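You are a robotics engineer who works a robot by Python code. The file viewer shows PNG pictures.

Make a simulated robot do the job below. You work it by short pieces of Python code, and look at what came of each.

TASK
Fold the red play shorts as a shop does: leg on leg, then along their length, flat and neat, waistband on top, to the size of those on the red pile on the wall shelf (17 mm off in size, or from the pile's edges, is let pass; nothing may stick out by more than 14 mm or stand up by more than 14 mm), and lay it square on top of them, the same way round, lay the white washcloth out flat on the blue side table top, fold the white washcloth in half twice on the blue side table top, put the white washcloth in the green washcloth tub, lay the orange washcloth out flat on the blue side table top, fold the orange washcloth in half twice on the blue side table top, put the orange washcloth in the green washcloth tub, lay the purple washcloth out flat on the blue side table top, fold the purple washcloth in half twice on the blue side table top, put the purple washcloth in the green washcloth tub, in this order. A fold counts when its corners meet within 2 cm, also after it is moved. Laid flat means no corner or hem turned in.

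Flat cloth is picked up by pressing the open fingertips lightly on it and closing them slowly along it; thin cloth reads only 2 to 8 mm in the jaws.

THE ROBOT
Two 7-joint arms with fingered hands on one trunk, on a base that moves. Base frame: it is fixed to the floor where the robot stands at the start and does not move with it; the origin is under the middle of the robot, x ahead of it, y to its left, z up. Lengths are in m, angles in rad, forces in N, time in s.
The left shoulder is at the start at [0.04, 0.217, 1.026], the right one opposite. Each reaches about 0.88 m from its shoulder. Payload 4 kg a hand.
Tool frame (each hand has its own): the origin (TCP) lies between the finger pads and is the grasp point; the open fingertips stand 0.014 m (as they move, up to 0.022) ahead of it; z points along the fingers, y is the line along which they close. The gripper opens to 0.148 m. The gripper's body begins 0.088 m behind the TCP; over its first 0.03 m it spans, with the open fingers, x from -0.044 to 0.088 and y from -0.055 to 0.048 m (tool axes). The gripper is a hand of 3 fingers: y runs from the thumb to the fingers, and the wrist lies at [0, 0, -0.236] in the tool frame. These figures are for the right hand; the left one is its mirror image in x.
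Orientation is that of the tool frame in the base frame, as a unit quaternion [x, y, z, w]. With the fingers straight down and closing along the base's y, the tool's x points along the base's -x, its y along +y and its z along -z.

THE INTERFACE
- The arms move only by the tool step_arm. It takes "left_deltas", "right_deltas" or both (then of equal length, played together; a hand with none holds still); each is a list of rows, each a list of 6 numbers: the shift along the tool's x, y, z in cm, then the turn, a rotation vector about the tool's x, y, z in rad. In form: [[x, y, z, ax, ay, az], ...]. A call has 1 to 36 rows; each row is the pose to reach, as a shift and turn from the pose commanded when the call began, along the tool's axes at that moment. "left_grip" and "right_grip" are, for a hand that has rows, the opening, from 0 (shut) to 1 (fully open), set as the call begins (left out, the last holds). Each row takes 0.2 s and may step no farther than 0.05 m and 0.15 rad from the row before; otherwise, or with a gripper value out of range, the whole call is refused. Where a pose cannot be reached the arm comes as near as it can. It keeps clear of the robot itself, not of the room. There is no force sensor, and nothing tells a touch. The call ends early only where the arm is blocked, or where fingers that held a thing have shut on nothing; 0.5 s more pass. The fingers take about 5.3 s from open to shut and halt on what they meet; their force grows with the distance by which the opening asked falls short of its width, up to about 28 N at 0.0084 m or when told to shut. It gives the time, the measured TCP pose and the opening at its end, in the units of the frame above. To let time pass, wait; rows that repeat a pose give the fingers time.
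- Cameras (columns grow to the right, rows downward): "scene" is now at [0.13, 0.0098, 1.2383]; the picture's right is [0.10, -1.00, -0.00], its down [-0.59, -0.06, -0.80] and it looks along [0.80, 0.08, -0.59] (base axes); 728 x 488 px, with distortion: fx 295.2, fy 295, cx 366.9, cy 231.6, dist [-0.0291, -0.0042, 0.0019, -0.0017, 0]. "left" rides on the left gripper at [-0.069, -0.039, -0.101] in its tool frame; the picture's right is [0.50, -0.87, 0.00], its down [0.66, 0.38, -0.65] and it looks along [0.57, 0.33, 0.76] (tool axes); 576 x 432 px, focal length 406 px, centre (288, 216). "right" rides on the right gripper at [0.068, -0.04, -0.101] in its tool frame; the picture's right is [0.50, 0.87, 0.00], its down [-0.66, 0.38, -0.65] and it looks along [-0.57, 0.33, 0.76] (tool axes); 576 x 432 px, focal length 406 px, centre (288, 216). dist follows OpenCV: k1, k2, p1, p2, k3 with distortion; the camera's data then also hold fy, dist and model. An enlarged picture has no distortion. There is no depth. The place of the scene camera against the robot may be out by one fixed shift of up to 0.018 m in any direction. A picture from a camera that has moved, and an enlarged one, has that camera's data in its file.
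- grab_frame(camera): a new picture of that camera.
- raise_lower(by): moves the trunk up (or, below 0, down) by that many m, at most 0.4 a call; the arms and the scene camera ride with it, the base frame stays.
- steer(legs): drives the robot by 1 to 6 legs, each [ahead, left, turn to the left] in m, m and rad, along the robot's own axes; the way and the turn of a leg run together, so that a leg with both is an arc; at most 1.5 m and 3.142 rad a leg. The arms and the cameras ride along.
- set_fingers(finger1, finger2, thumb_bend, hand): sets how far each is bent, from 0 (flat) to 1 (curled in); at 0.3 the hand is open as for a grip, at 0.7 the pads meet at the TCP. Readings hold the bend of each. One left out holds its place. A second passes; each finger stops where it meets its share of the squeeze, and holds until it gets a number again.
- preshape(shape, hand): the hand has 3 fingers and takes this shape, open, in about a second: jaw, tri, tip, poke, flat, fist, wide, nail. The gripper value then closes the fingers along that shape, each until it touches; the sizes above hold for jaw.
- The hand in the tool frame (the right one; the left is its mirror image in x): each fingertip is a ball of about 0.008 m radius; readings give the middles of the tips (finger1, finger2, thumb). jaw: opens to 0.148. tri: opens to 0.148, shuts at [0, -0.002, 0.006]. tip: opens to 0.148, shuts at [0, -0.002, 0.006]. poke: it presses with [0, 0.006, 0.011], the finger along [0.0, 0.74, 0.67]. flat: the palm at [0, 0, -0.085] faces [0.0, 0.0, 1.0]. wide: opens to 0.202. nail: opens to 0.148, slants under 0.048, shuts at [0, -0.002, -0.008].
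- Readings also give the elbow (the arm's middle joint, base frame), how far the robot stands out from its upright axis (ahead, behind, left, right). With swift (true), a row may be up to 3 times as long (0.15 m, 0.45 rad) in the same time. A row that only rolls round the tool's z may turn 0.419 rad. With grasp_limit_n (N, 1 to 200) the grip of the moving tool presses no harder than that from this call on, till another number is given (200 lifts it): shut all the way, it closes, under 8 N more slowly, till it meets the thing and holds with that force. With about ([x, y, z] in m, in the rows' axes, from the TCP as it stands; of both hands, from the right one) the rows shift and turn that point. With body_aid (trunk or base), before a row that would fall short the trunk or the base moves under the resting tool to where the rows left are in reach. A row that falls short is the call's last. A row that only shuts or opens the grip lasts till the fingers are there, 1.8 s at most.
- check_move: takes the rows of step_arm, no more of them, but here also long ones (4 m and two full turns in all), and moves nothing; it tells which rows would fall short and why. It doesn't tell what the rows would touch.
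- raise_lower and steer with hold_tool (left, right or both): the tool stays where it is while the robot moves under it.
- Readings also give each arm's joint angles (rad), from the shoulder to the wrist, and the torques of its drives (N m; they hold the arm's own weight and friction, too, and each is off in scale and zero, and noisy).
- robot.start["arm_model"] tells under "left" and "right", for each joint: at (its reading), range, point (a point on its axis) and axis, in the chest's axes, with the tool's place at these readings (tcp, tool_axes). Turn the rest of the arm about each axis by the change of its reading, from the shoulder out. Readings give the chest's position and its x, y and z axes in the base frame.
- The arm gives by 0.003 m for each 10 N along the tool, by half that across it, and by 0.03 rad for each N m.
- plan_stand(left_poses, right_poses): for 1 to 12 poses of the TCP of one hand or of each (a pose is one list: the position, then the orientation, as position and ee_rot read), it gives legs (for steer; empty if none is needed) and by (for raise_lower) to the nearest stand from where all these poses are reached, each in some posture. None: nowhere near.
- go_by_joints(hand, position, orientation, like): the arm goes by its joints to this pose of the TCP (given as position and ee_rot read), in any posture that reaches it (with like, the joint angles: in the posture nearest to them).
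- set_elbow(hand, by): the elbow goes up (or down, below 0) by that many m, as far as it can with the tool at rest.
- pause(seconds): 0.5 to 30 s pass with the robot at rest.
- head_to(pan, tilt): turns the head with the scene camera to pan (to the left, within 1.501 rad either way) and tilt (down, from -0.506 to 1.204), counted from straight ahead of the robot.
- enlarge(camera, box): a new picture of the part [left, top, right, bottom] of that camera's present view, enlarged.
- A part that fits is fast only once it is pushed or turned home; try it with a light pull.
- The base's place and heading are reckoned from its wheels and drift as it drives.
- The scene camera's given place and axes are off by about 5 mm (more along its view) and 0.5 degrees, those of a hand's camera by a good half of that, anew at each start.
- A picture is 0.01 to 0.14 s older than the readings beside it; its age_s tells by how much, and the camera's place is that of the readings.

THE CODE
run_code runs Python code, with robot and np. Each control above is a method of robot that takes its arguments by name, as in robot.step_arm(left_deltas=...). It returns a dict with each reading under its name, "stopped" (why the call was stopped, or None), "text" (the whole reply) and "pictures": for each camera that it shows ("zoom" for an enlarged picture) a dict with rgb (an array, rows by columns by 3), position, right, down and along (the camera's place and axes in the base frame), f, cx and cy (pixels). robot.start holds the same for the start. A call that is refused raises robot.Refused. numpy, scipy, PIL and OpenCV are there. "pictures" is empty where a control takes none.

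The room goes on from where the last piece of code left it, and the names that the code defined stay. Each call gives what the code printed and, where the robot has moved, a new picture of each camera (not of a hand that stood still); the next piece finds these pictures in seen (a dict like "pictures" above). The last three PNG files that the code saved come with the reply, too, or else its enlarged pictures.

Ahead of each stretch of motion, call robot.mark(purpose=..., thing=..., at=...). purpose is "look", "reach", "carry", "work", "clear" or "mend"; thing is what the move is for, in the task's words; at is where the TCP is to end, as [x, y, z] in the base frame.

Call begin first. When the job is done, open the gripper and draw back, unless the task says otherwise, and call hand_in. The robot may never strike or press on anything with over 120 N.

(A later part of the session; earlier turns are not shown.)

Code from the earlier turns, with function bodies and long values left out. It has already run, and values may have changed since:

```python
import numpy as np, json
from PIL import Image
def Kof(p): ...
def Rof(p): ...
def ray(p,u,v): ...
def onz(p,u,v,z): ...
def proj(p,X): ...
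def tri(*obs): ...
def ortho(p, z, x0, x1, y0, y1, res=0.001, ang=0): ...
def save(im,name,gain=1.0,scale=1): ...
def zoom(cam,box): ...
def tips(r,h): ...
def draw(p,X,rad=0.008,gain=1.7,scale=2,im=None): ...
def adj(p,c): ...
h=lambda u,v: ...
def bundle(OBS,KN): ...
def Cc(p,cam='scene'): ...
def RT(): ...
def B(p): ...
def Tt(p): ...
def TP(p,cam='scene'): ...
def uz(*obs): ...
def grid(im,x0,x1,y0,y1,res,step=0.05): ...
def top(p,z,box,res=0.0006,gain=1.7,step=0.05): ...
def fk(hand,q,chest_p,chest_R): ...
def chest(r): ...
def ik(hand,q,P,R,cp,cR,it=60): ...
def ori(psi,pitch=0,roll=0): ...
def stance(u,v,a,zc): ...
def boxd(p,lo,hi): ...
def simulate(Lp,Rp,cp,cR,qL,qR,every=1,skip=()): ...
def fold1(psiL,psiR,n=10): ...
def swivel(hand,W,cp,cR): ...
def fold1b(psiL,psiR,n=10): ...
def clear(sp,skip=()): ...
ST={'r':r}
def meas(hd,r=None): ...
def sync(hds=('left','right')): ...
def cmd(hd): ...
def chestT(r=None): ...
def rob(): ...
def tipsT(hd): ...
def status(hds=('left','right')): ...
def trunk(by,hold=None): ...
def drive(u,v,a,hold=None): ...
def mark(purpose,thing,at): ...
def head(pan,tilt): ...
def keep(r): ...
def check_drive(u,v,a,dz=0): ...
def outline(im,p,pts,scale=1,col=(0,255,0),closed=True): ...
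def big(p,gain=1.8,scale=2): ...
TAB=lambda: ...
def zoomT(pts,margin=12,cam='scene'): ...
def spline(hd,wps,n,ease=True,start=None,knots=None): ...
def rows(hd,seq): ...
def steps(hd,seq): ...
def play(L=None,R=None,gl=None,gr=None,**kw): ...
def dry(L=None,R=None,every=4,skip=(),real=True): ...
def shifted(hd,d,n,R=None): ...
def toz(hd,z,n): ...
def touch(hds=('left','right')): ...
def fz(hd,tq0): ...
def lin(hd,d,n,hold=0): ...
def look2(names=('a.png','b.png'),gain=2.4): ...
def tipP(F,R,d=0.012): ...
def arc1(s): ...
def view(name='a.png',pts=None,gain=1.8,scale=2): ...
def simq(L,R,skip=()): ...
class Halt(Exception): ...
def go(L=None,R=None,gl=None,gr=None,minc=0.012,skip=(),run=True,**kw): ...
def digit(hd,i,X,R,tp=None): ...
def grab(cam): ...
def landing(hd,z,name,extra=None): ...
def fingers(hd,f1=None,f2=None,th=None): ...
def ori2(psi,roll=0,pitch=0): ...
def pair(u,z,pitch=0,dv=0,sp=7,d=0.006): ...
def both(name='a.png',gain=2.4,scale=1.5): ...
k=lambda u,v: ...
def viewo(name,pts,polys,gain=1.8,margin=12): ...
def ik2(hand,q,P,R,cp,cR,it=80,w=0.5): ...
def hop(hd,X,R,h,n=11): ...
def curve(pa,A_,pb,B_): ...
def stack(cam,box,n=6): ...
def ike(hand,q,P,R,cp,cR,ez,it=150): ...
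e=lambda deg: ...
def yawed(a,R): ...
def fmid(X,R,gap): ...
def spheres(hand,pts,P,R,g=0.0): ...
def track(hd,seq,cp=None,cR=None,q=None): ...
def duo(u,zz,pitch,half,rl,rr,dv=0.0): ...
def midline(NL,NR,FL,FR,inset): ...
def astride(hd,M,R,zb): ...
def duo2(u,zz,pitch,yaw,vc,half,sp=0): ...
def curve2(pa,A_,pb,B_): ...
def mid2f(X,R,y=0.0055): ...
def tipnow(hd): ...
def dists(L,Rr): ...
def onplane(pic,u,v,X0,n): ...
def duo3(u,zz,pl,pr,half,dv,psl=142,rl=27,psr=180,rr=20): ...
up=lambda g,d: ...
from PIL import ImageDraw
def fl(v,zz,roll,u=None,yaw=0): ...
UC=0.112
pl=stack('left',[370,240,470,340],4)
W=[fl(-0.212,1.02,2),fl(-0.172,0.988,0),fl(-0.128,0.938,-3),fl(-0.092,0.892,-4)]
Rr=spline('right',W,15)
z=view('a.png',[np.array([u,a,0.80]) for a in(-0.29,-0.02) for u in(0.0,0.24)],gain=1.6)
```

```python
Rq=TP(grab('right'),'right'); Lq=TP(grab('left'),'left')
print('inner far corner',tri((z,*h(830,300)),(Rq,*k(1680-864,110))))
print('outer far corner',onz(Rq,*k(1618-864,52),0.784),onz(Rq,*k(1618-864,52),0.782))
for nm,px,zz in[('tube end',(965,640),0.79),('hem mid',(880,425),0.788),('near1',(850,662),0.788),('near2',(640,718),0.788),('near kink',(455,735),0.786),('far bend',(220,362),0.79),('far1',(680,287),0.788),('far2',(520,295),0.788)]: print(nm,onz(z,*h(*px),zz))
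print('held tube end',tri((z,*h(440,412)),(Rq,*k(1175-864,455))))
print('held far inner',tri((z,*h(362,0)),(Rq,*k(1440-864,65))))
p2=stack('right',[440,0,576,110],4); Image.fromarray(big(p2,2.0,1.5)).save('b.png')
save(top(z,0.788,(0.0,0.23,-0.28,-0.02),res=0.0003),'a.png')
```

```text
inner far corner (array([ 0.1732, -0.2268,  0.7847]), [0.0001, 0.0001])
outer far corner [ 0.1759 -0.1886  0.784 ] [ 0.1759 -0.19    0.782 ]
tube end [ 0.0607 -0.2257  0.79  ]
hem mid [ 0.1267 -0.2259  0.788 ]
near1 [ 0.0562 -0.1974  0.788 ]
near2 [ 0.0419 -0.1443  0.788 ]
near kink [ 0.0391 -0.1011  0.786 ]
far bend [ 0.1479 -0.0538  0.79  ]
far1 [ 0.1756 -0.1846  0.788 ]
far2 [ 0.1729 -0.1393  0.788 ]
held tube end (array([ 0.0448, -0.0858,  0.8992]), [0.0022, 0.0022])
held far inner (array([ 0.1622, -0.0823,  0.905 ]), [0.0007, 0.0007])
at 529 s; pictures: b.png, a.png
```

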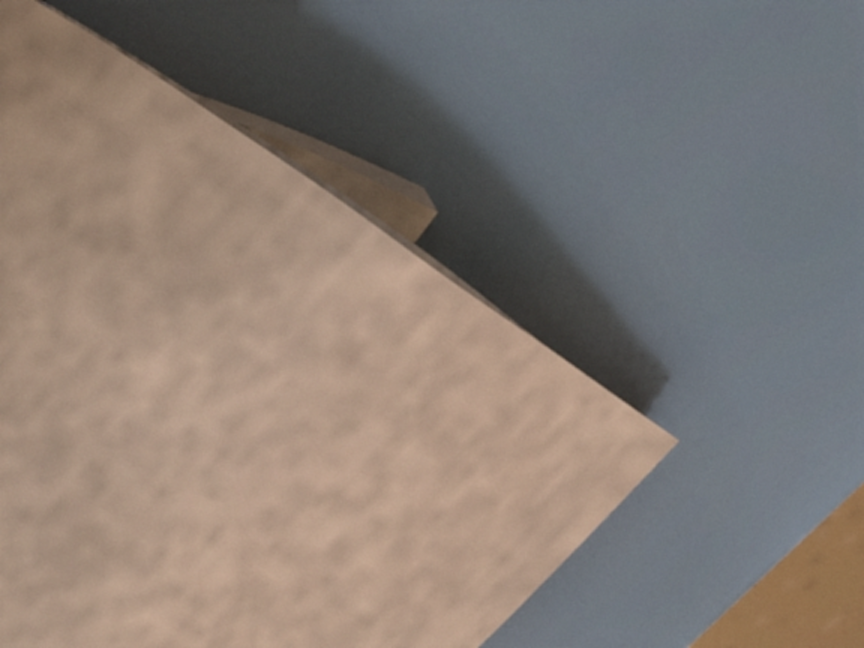

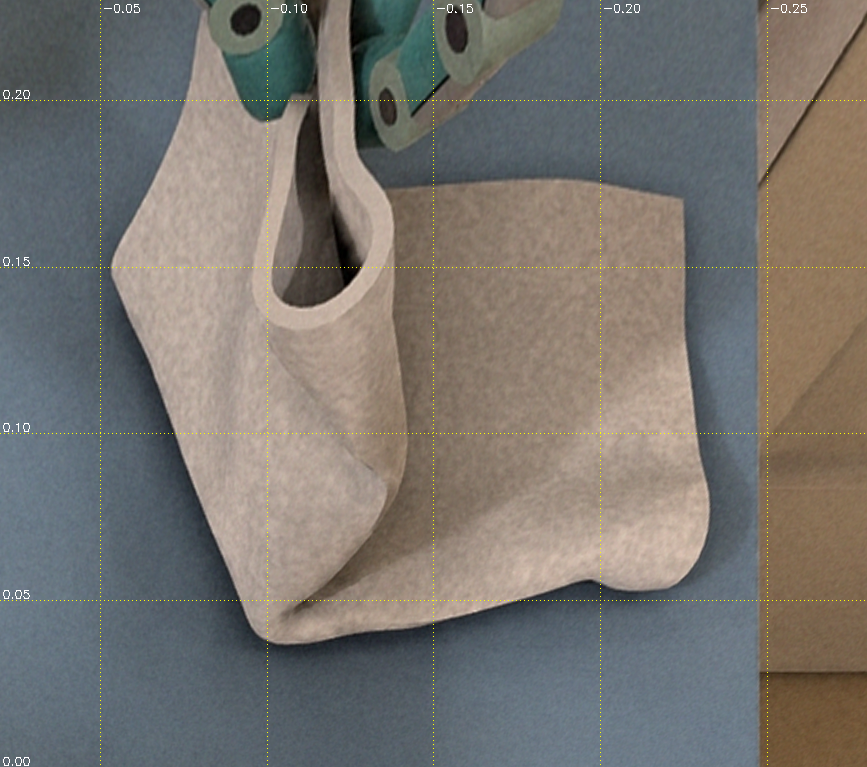

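```python
mark('mend','white washcloth',[0.045,0.085,0.80])
Rr=spline('right',[fl(-0.13,0.96,-2),fl(-0.165,1.03,0),fl(-0.168,1.052,0,u=0.115)],11)
go(R=Rr)
print(check_drive(-0.465,-0.002,0.0))
drive(-0.465,-0.002,0.0); status()
W=[fl(-0.165,1.04,2,u=0.026),fl(-0.142,1.02,2,u=0.028),fl(-0.10,0.985,0,u=0.032),fl(-0.045,0.928,-4,u=0.037),fl(0.02,0.862,-8,u=0.042),fl(0.082,0.800,-10,u=0.045)]
Rr=spline('right',W,29)
L=spline('left',[(np.array([0.0,0.29,0.93]),ori2(180,-25,25))],12); L+=[L[-1]]*(len(Rr)-len(L))
dry(L,Rr)
```

```text
plan: rows 11 room (0.022, 'shelf', 18, 'right', 10) arms (0.208, 16, 15, 0) ik 0.0001
(0.023, 'shelf', 18, 'right', np.float64(0.0))
left tcp [-0.0371  0.191   0.9201] err mm [0. 0. 0.] rot 0.000 gap 0.0354 bend [0.61, 0.6, 0.61] 
   q [2.152, 0.942, -1.813, 2.138, -1.649, 1.508, 0.702] elb [-0.217  0.499  1.128] (0.178, 'gtop', 17)
right tcp [-0.022  -0.1677  1.0577] err mm [0. 0. 0.] rot 0.000 gap 0.0053 bend [0.69, 0.69, 0.69] 
   q [2.506, 0.522, -2.056, 1.611, -1.449, 1.983, -1.321] elb [-0.215 -0.371  1.261] (0.159, 'shelf', 18)
arms 0.313 t 534.3 chest z 1.0027 robot [-0.4608 -0.0013  0.002 ] stopped None
left rows 29 max step (np.float64(0.0106), 0.031)
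right rows 29 max step (np.float64(0.0169), 0.013)
0  | l e0.000 q4 2.12 q6 1.50 q7 0.69 elb [-0.22  0.5   1.13] (0.177, 'gtop', 17) | r e0.000 q4 1.58 q6 1.98 q7 -1.35 elb [-0.21 -0.37  1.26] (0.153, 'shelf', 18) | arms 0.316 (15, 16)
4  | l e0.000 q4 2.12 q6 1.45 q7 0.56 elb [-0.25  0.53  1.1 ] (0.164, 'gtop', 17) | r e0.000 q4 1.44 q6 1.95 q7 -1.40 elb [-0.18 -0.35  1.24] (0.111, 'shelf', 18) | arms 0.356 (15, 16)
8  | l e0.000 q4 2.09 q6 1.39 q7 0.40 elb [-0.29  0.55  1.08] (0.157, 'gtop', 17) | r e0.000 q4 1.48 q6 1.84 q7 -1.23 elb [-0.16 -0.32  1.23] (0.118, 'shelf', 18) | arms 0.344 (15, 15)
12  | l e0.000 q4 2.06 q6 1.35 q7 0.31 elb [-0.3   0.56  1.07] (0.155, 'gtop', 17) | r e0.000 q4 1.49 q6 1.77 q7 -1.10 elb [-0.13 -0.29  1.22] (0.137, 'shelf', 18) | arms 0.310 (16, 15)
16  | l e0.000 q4 2.06 q6 1.35 q7 0.31 elb [-0.3   0.56  1.07] (0.155, 'gtop', 17) | r e0.000 q4 1.45 q6 1.72 q7 -1.00 elb [-0.11 -0.24  1.2 ] (0.139, 'shelf', 12) | arms 0.257 (17, 15)
20  | l e0.000 q4 2.06 q6 1.35 q7 0.31 elb [-0.3   0.56  1.07] (0.155, 'gtop', 17) | r e0.000 q4 1.37 q6 1.69 q7 -0.94 elb [-0.1  -0.19  1.17] (0.144, 'shelf', 12) | arms 0.204 (17, 15)
24  | l e0.000 q4 2.06 q6 1.35 q7 0.31 elb [-0.3   0.56  1.07] (0.155, 'gtop', 17) | r e0.000 q4 1.26 q6 1.67 q7 -0.91 elb [-0.09 -0.15  1.14] (0.116, 'top', 15) | arms 0.158 (17, 15)
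28  | l e0.000 q4 2.06 q6 1.35 q7 0.31 elb [-0.3   0.56  1.07] (0.155, 'gtop', 17) | r e0.000 q4 1.14 q6 1.67 q7 -0.91 elb [-0.09 -0.11  1.11] (0.084, 'top', 15) | arms 0.118 (16, 12)
every row is in reach
left fingertips at the last pose, as now bent (base frame): [[0.445, 0.363, 0.911], [0.428, 0.325, 0.928], [0.471, 0.337, 0.936]]
right fingertips at the last pose, as now bent (base frame): [[0.451, 0.123, 0.802], [0.438, 0.126, 0.802], [0.449, 0.143, 0.797]]
at 535 s; pictures: scene, right, left
```

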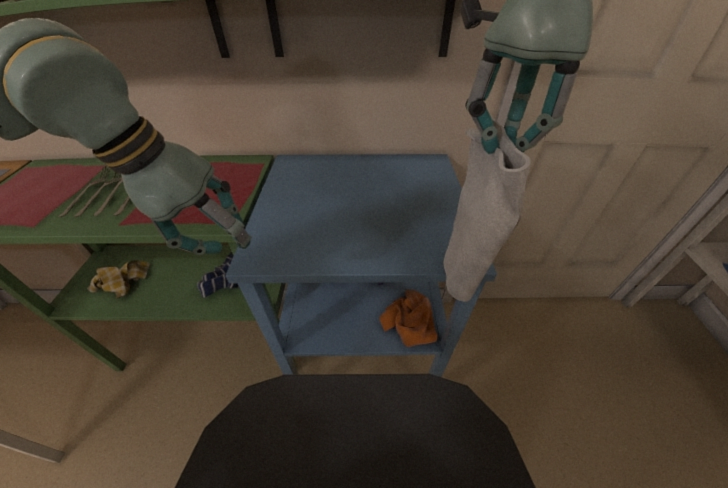

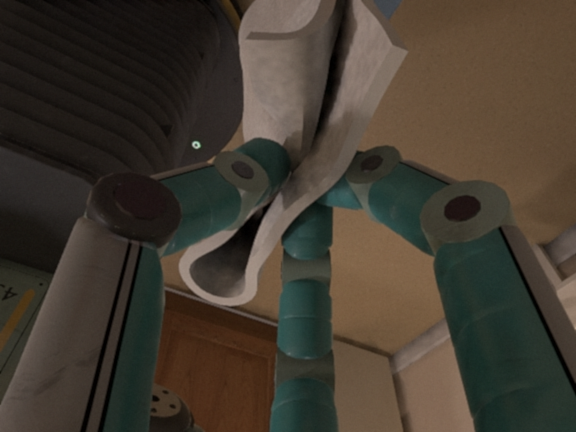

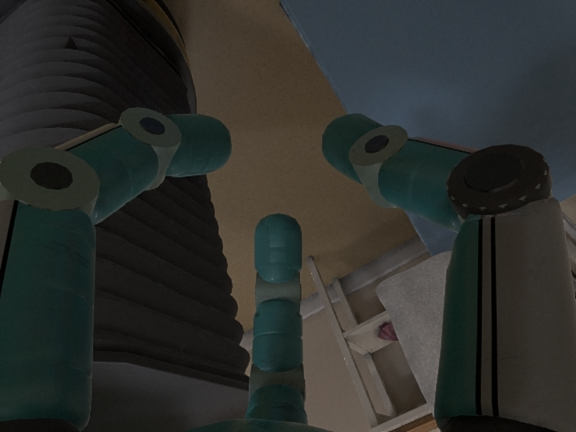

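```python
s=TP(grab('scene'))
print([np.round(np.array(proj(s,np.array(p))).ravel(),1) for p in([0,0.253,0.78],[0,-0.253,0.78],[0.45,0.253,0.78],[0.45,-0.253,0.78])])
zt=zoomT(TAB()); zt=TP(zt); im=big(zt,1.6,2)
I=Image.fromarray(im); d=ImageDraw.Draw(I)
for p in([0,0.253,0.78],[0,-0.253,0.78],[0.45,0.253,0.78],[0.45,-0.253,0.78],[0,0,0.78]):
    c=(np.array(proj(zt,np.array(p))).ravel()+.5)*2-.5; d.ellipse([c[0]-3,c[1]-3,c[0]+3,c[1]+3],outline=(0,255,0))
I.save('a.png')
```

```text
[array([226.1, 274.6]), array([497.1, 273. ]), array([277.5, 154.2]), array([447.6, 153.7])]
at 538 s; pictures: a.png
```

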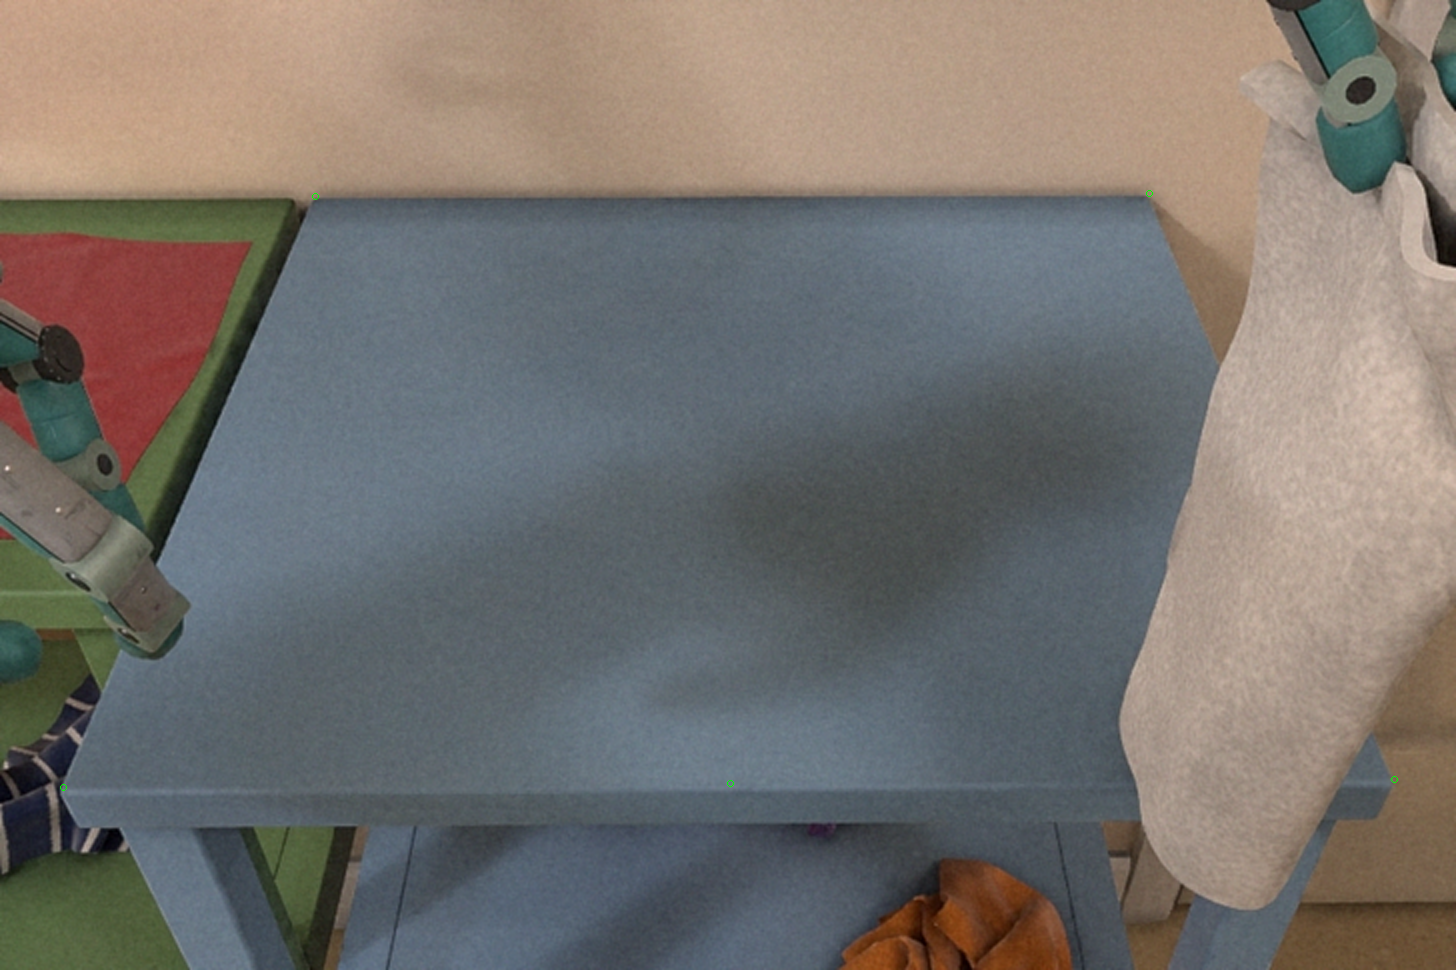

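```python
W=[fl(-0.168,1.044,2,u=0.03),fl(-0.135,1.022,1,u=0.034),fl(-0.08,0.995,-2,u=0.038),fl(-0.015,0.948,-6,u=0.041),fl(0.04,0.885,-10,u=0.043),fl(0.072,0.835,-12,u=0.044),fl(0.086,0.801,-12,u=0.044)]
Rr=spline('right',W,29)
L=spline('left',[(np.array([-0.04,0.27,0.90]),ori2(180,-22,35))],12); L+=[L[-1]]*(len(Rr)-len(L))
go(L,Rr,minc=0.0); touch(['right'])
z=view('a.png',[np.array([u,a,0.78]) for a in(-0.22,0.16) for u in(-0.06,0.16)],gain=1.6); both('b.png',gain=1.8)
```

```text
plan: rows 29 room (0.084, 'top', 15, 'right', 28) arms (0.114, 17, 15, 28) ik 0.0002
  right zc 0.8069 err [-0.4  0.8  0.4] rot [ 0.004 -0.    -0.001] tips z [0.8026 0.8018 0.7972] gap 0.0053 tq [22.34, 3.0, 6.53, -3.36, 0.08]
at 544 s; pictures: scene, right, left, a.png, b.png
```

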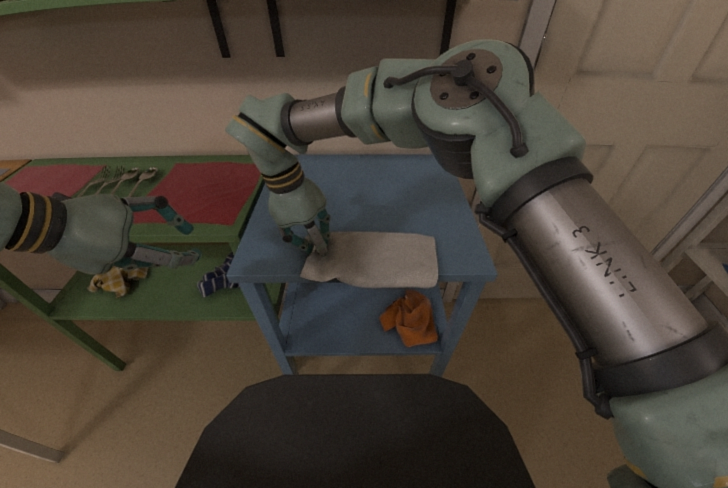

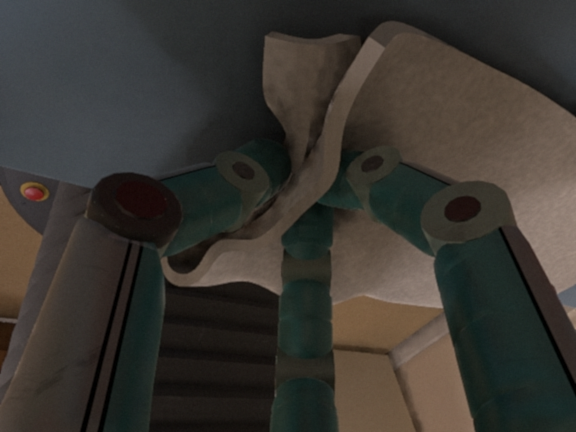

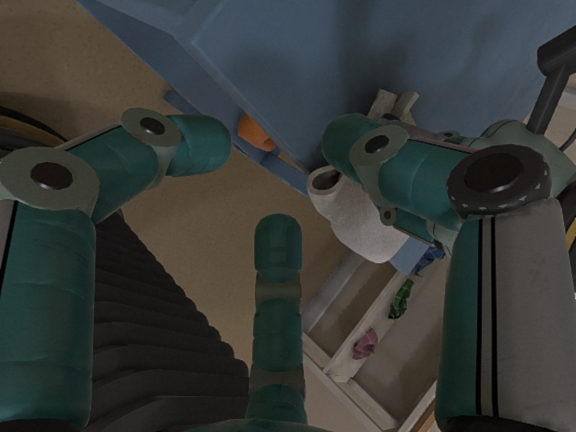

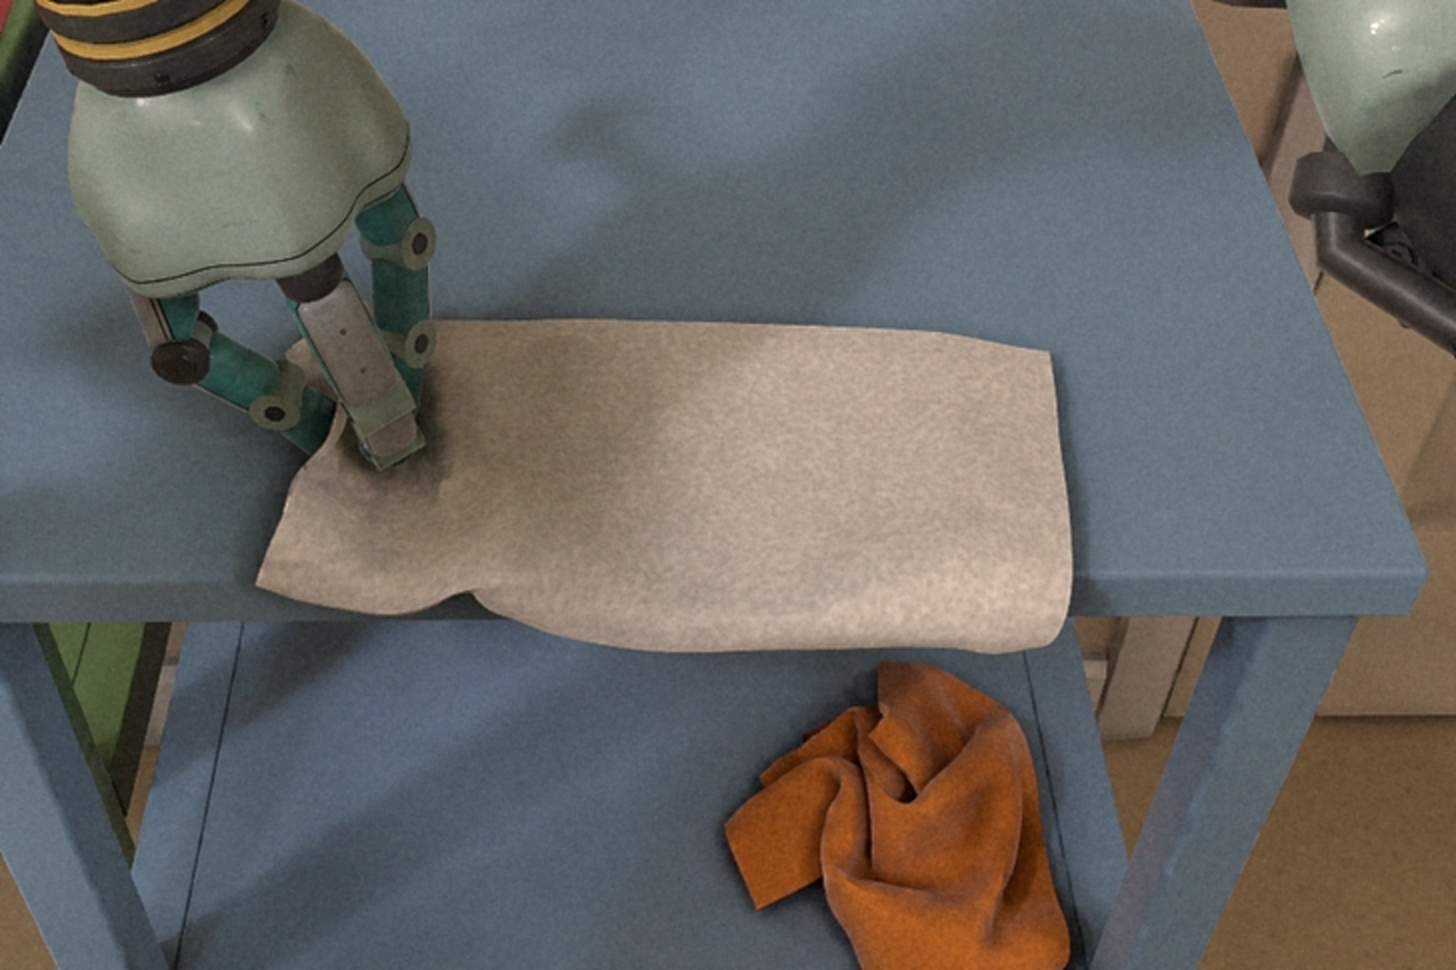

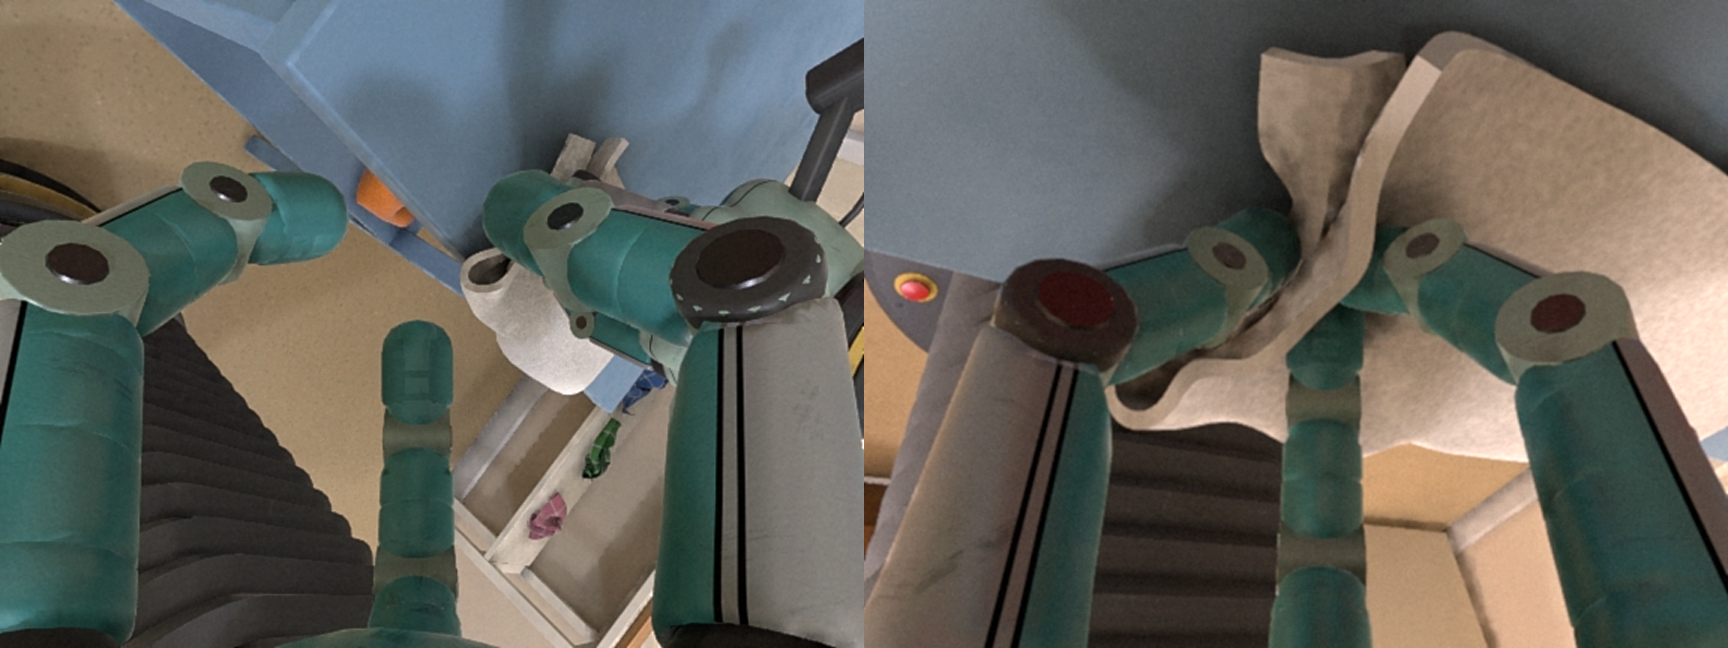

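```python
Ra=ori2(270,-3,0)
go(R=spline('right',[mid2f([0.033,0.081,0.7965],Ra)],4),minc=-0.01); touch(['right'])
fingers('right',None,None,0.53); fingers('right',None,None,0.45); print(ST['r']['right_bend'])
Rr=spline('right',[mid2f([0.033,0.081,0.83],Ra),(np.array([0.01,0.02,0.875]),ori2(245,4,12)),(np.array([-0.04,-0.10,0.865]),ori2(190,10,42))],20,knots=[.2,.5,1])
mark('clear','white washcloth',Rr[-1][0])
go(R=Rr,minc=-0.01); status()
z=view('a.png',[np.array([u,a,0.78]) for a in(-0.22,0.16) for u in(-0.06,0.16)],gain=1.6); both('b.png',gain=1.8)
```

```text
plan: rows 4 room (0.082, 'top', 15, 'right', 3) arms (0.117, 17, 15, 0) ik 0.0001
  right zc 0.8022 err [-0.   0.7  0.8] rot [-0.002 -0.002  0.001] tips z [0.7975 0.7971 0.7946] gap 0.0051 tq [21.49, 2.07, 7.91, -2.88, 0.21]
[0.7, 0.7, 0.45]
plan: rows 20 room (0.085, 'top', 15, 'right', 0) arms (0.126, 17, 15, 0) ik 0.0683
Traceback (most recent call last):
  File "code222", line 7, in <module>
    go(R=Rr,minc=-0.01); status()
    ~~^^^^^^^^^^^^^^^^^
  File "code35", line 24, in go
    if 'fall short' in t: raise Halt('\n'.join(l for l in t.split('\n') if 'short' in l))
                          ^^^^^^^^^^^^^^^^^^^^^^^^^^^^^^^^^^^^^^^^^^^^^^^^^^^^^^^^^^^^^^^
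Halt: right hand would fall short: row 18, 19, 20 (row 18: joint 4 at its end (1 is at the shoulder); short by 0.007 m and 0.052 rad; the last pose is in reach with the trunk moved by -0.1 m; with body_aid the robot looks for a place from which the rows are in reach)
at 548 s; pictures: scene, right
```

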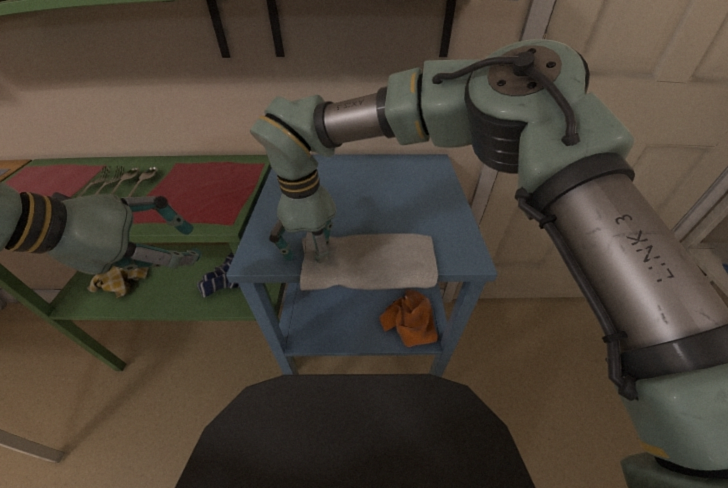

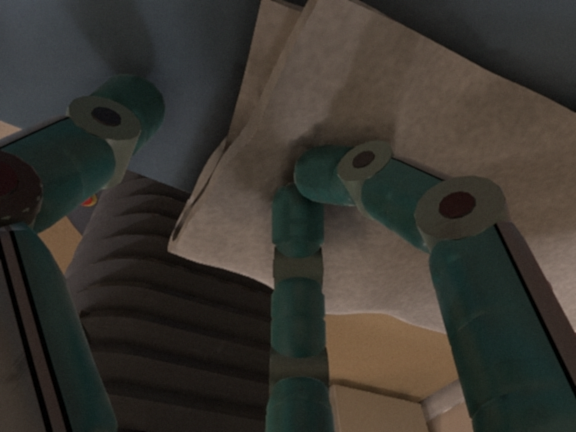

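```python
mark('clear','white washcloth',cmd('right')[0]+np.array([0,0,0.12]))
trunk(0.12); status()
z=view('a.png',[np.array([u,a,0.78]) for a in(-0.22,0.16) for u in(-0.06,0.16)],gain=1.6); both('b.png',gain=1.8)
```

```text
left tcp [-0.0398  0.2714  1.0179] err mm [0. 0. 0.] rot 0.000 gap 0.0354 bend [0.61, 0.6, 0.61] 
   q [2.094, 1.405, -1.82, 2.421, -1.962, 1.223, 0.634] elb [-0.339  0.579  1.16 ] (0.251, 'gtop', 17)
right tcp [0.0334 0.0879 0.9205] err mm [0. 0. 0.] rot 0.000 gap 0.0429 bend [0.7, 0.7, 0.45] 
   q [1.925, -0.105, -2.004, 1.318, -1.555, 1.531, -0.754] elb [-0.079 -0.145  1.237] (0.149, 'shelf', 12)
arms 0.125 t 549.6 chest z 1.1223 robot [-0.4607 -0.0013  0.002 ] stopped None
at 550 s; pictures: scene, right, left, a.png, b.png
```

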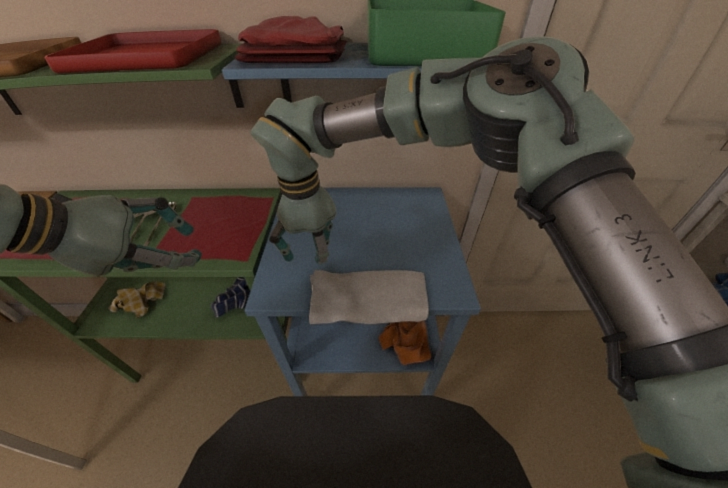

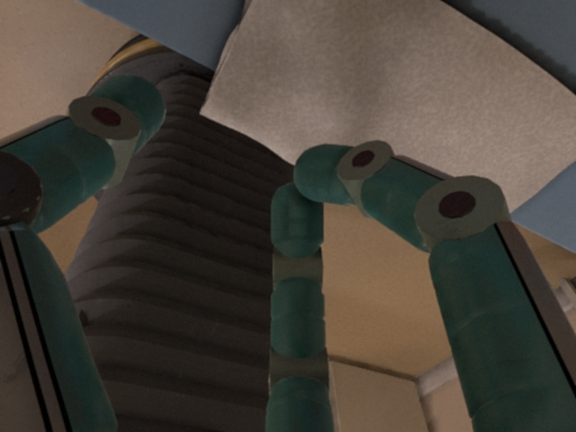

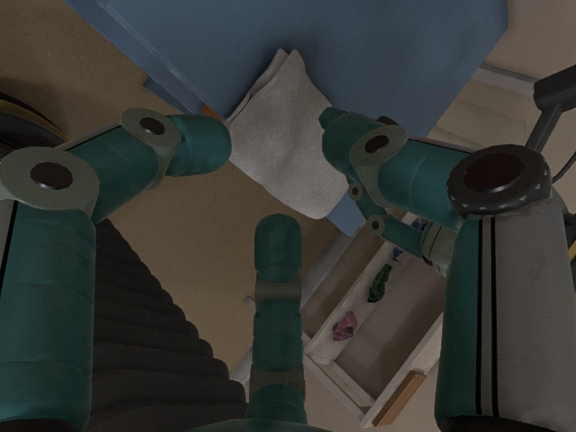

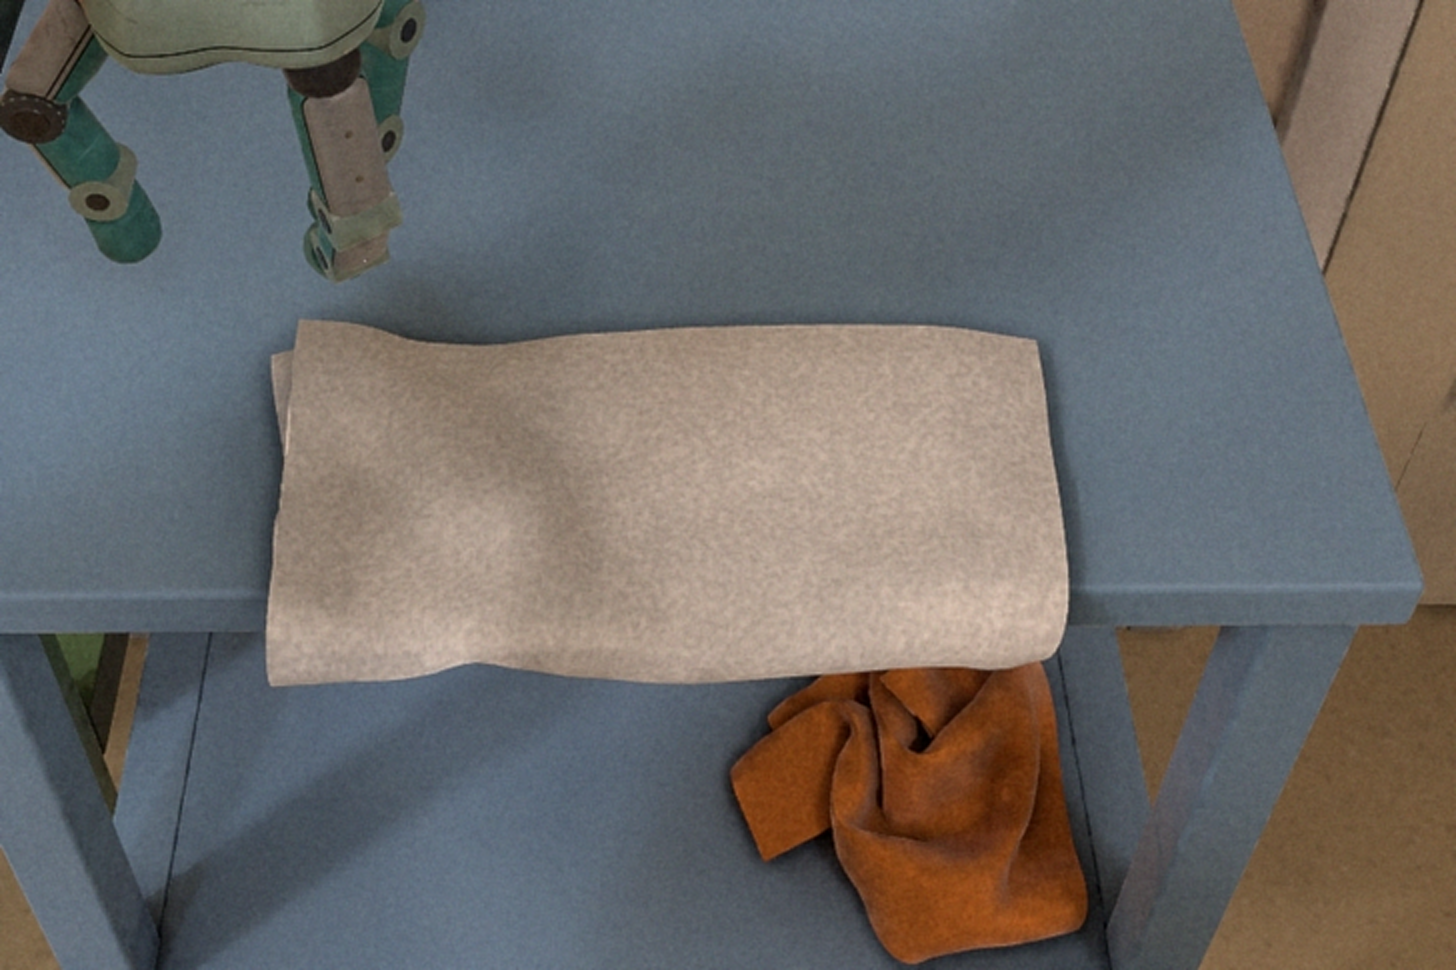

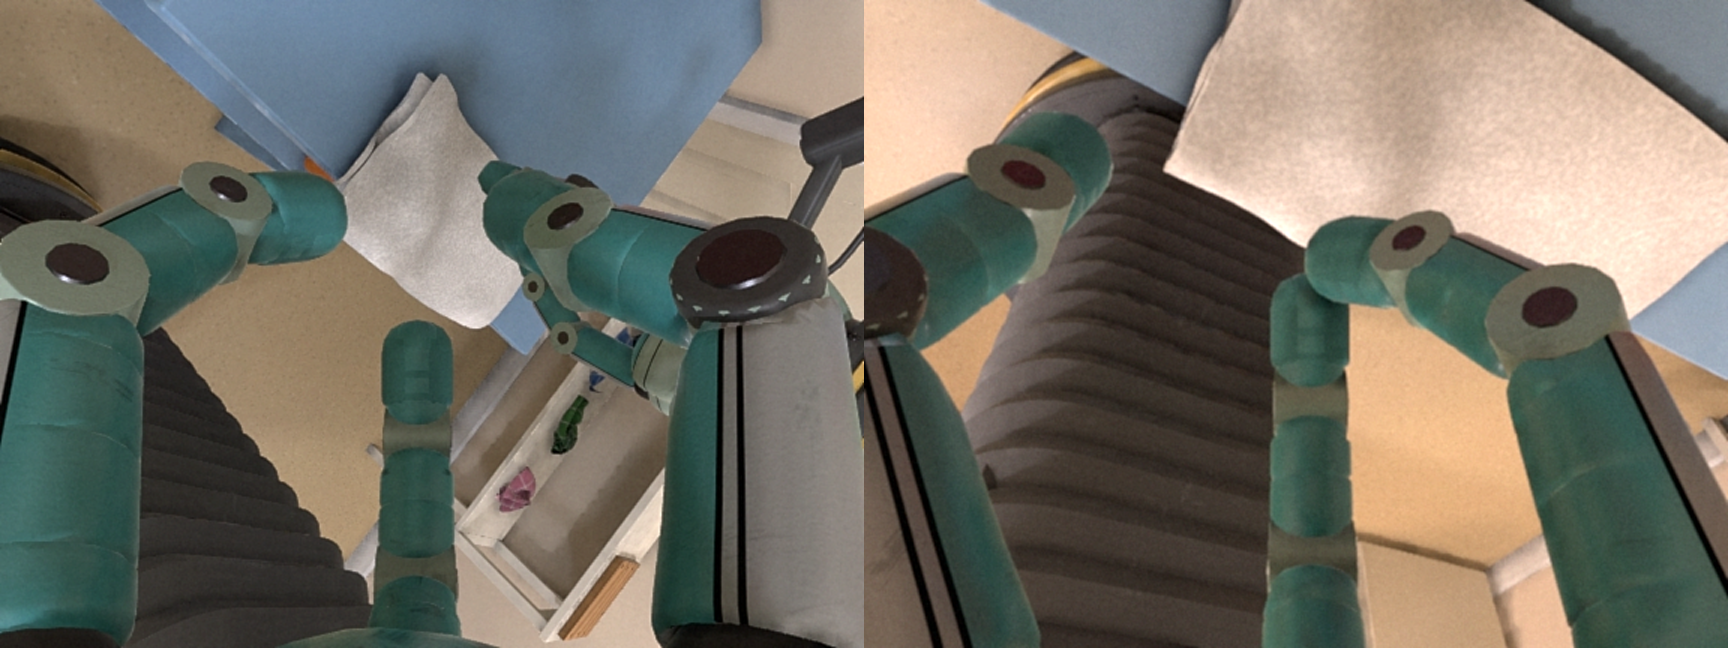

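```python
import inspect
status()
```

```text
left tcp [-0.0398  0.2714  1.0179] err mm [0. 0. 0.] rot 0.000 gap 0.0354 bend [0.61, 0.6, 0.61] 
   q [2.094, 1.405, -1.82, 2.421, -1.962, 1.223, 0.634] elb [-0.339  0.579  1.16 ] (0.251, 'gtop', 17)
right tcp [0.0334 0.0879 0.9205] err mm [0. 0. 0.] rot 0.000 gap 0.0429 bend [0.7, 0.7, 0.45] 
   q [1.925, -0.105, -2.004, 1.318, -1.555, 1.531, -0.754] elb [-0.079 -0.145  1.237] (0.149, 'shelf', 12)
arms 0.125 t 549.6 chest z 1.1223 robot [-0.4607 -0.0013  0.002 ] stopped None
at 550 s; pictures: none, as the robot has not moved
```

```python
print(TAB())
s=grab('scene'); save(big(s,1.5,1.6),'s.png')
z=view('a.png')
both('b.png')
```

```text
[[0, 0.253, 0.78], [0.45, 0.253, 0.78], [0.45, -0.253, 0.78], [0, -0.253, 0.78]]
at 550 s; pictures: s.png, a.png, b.png
```

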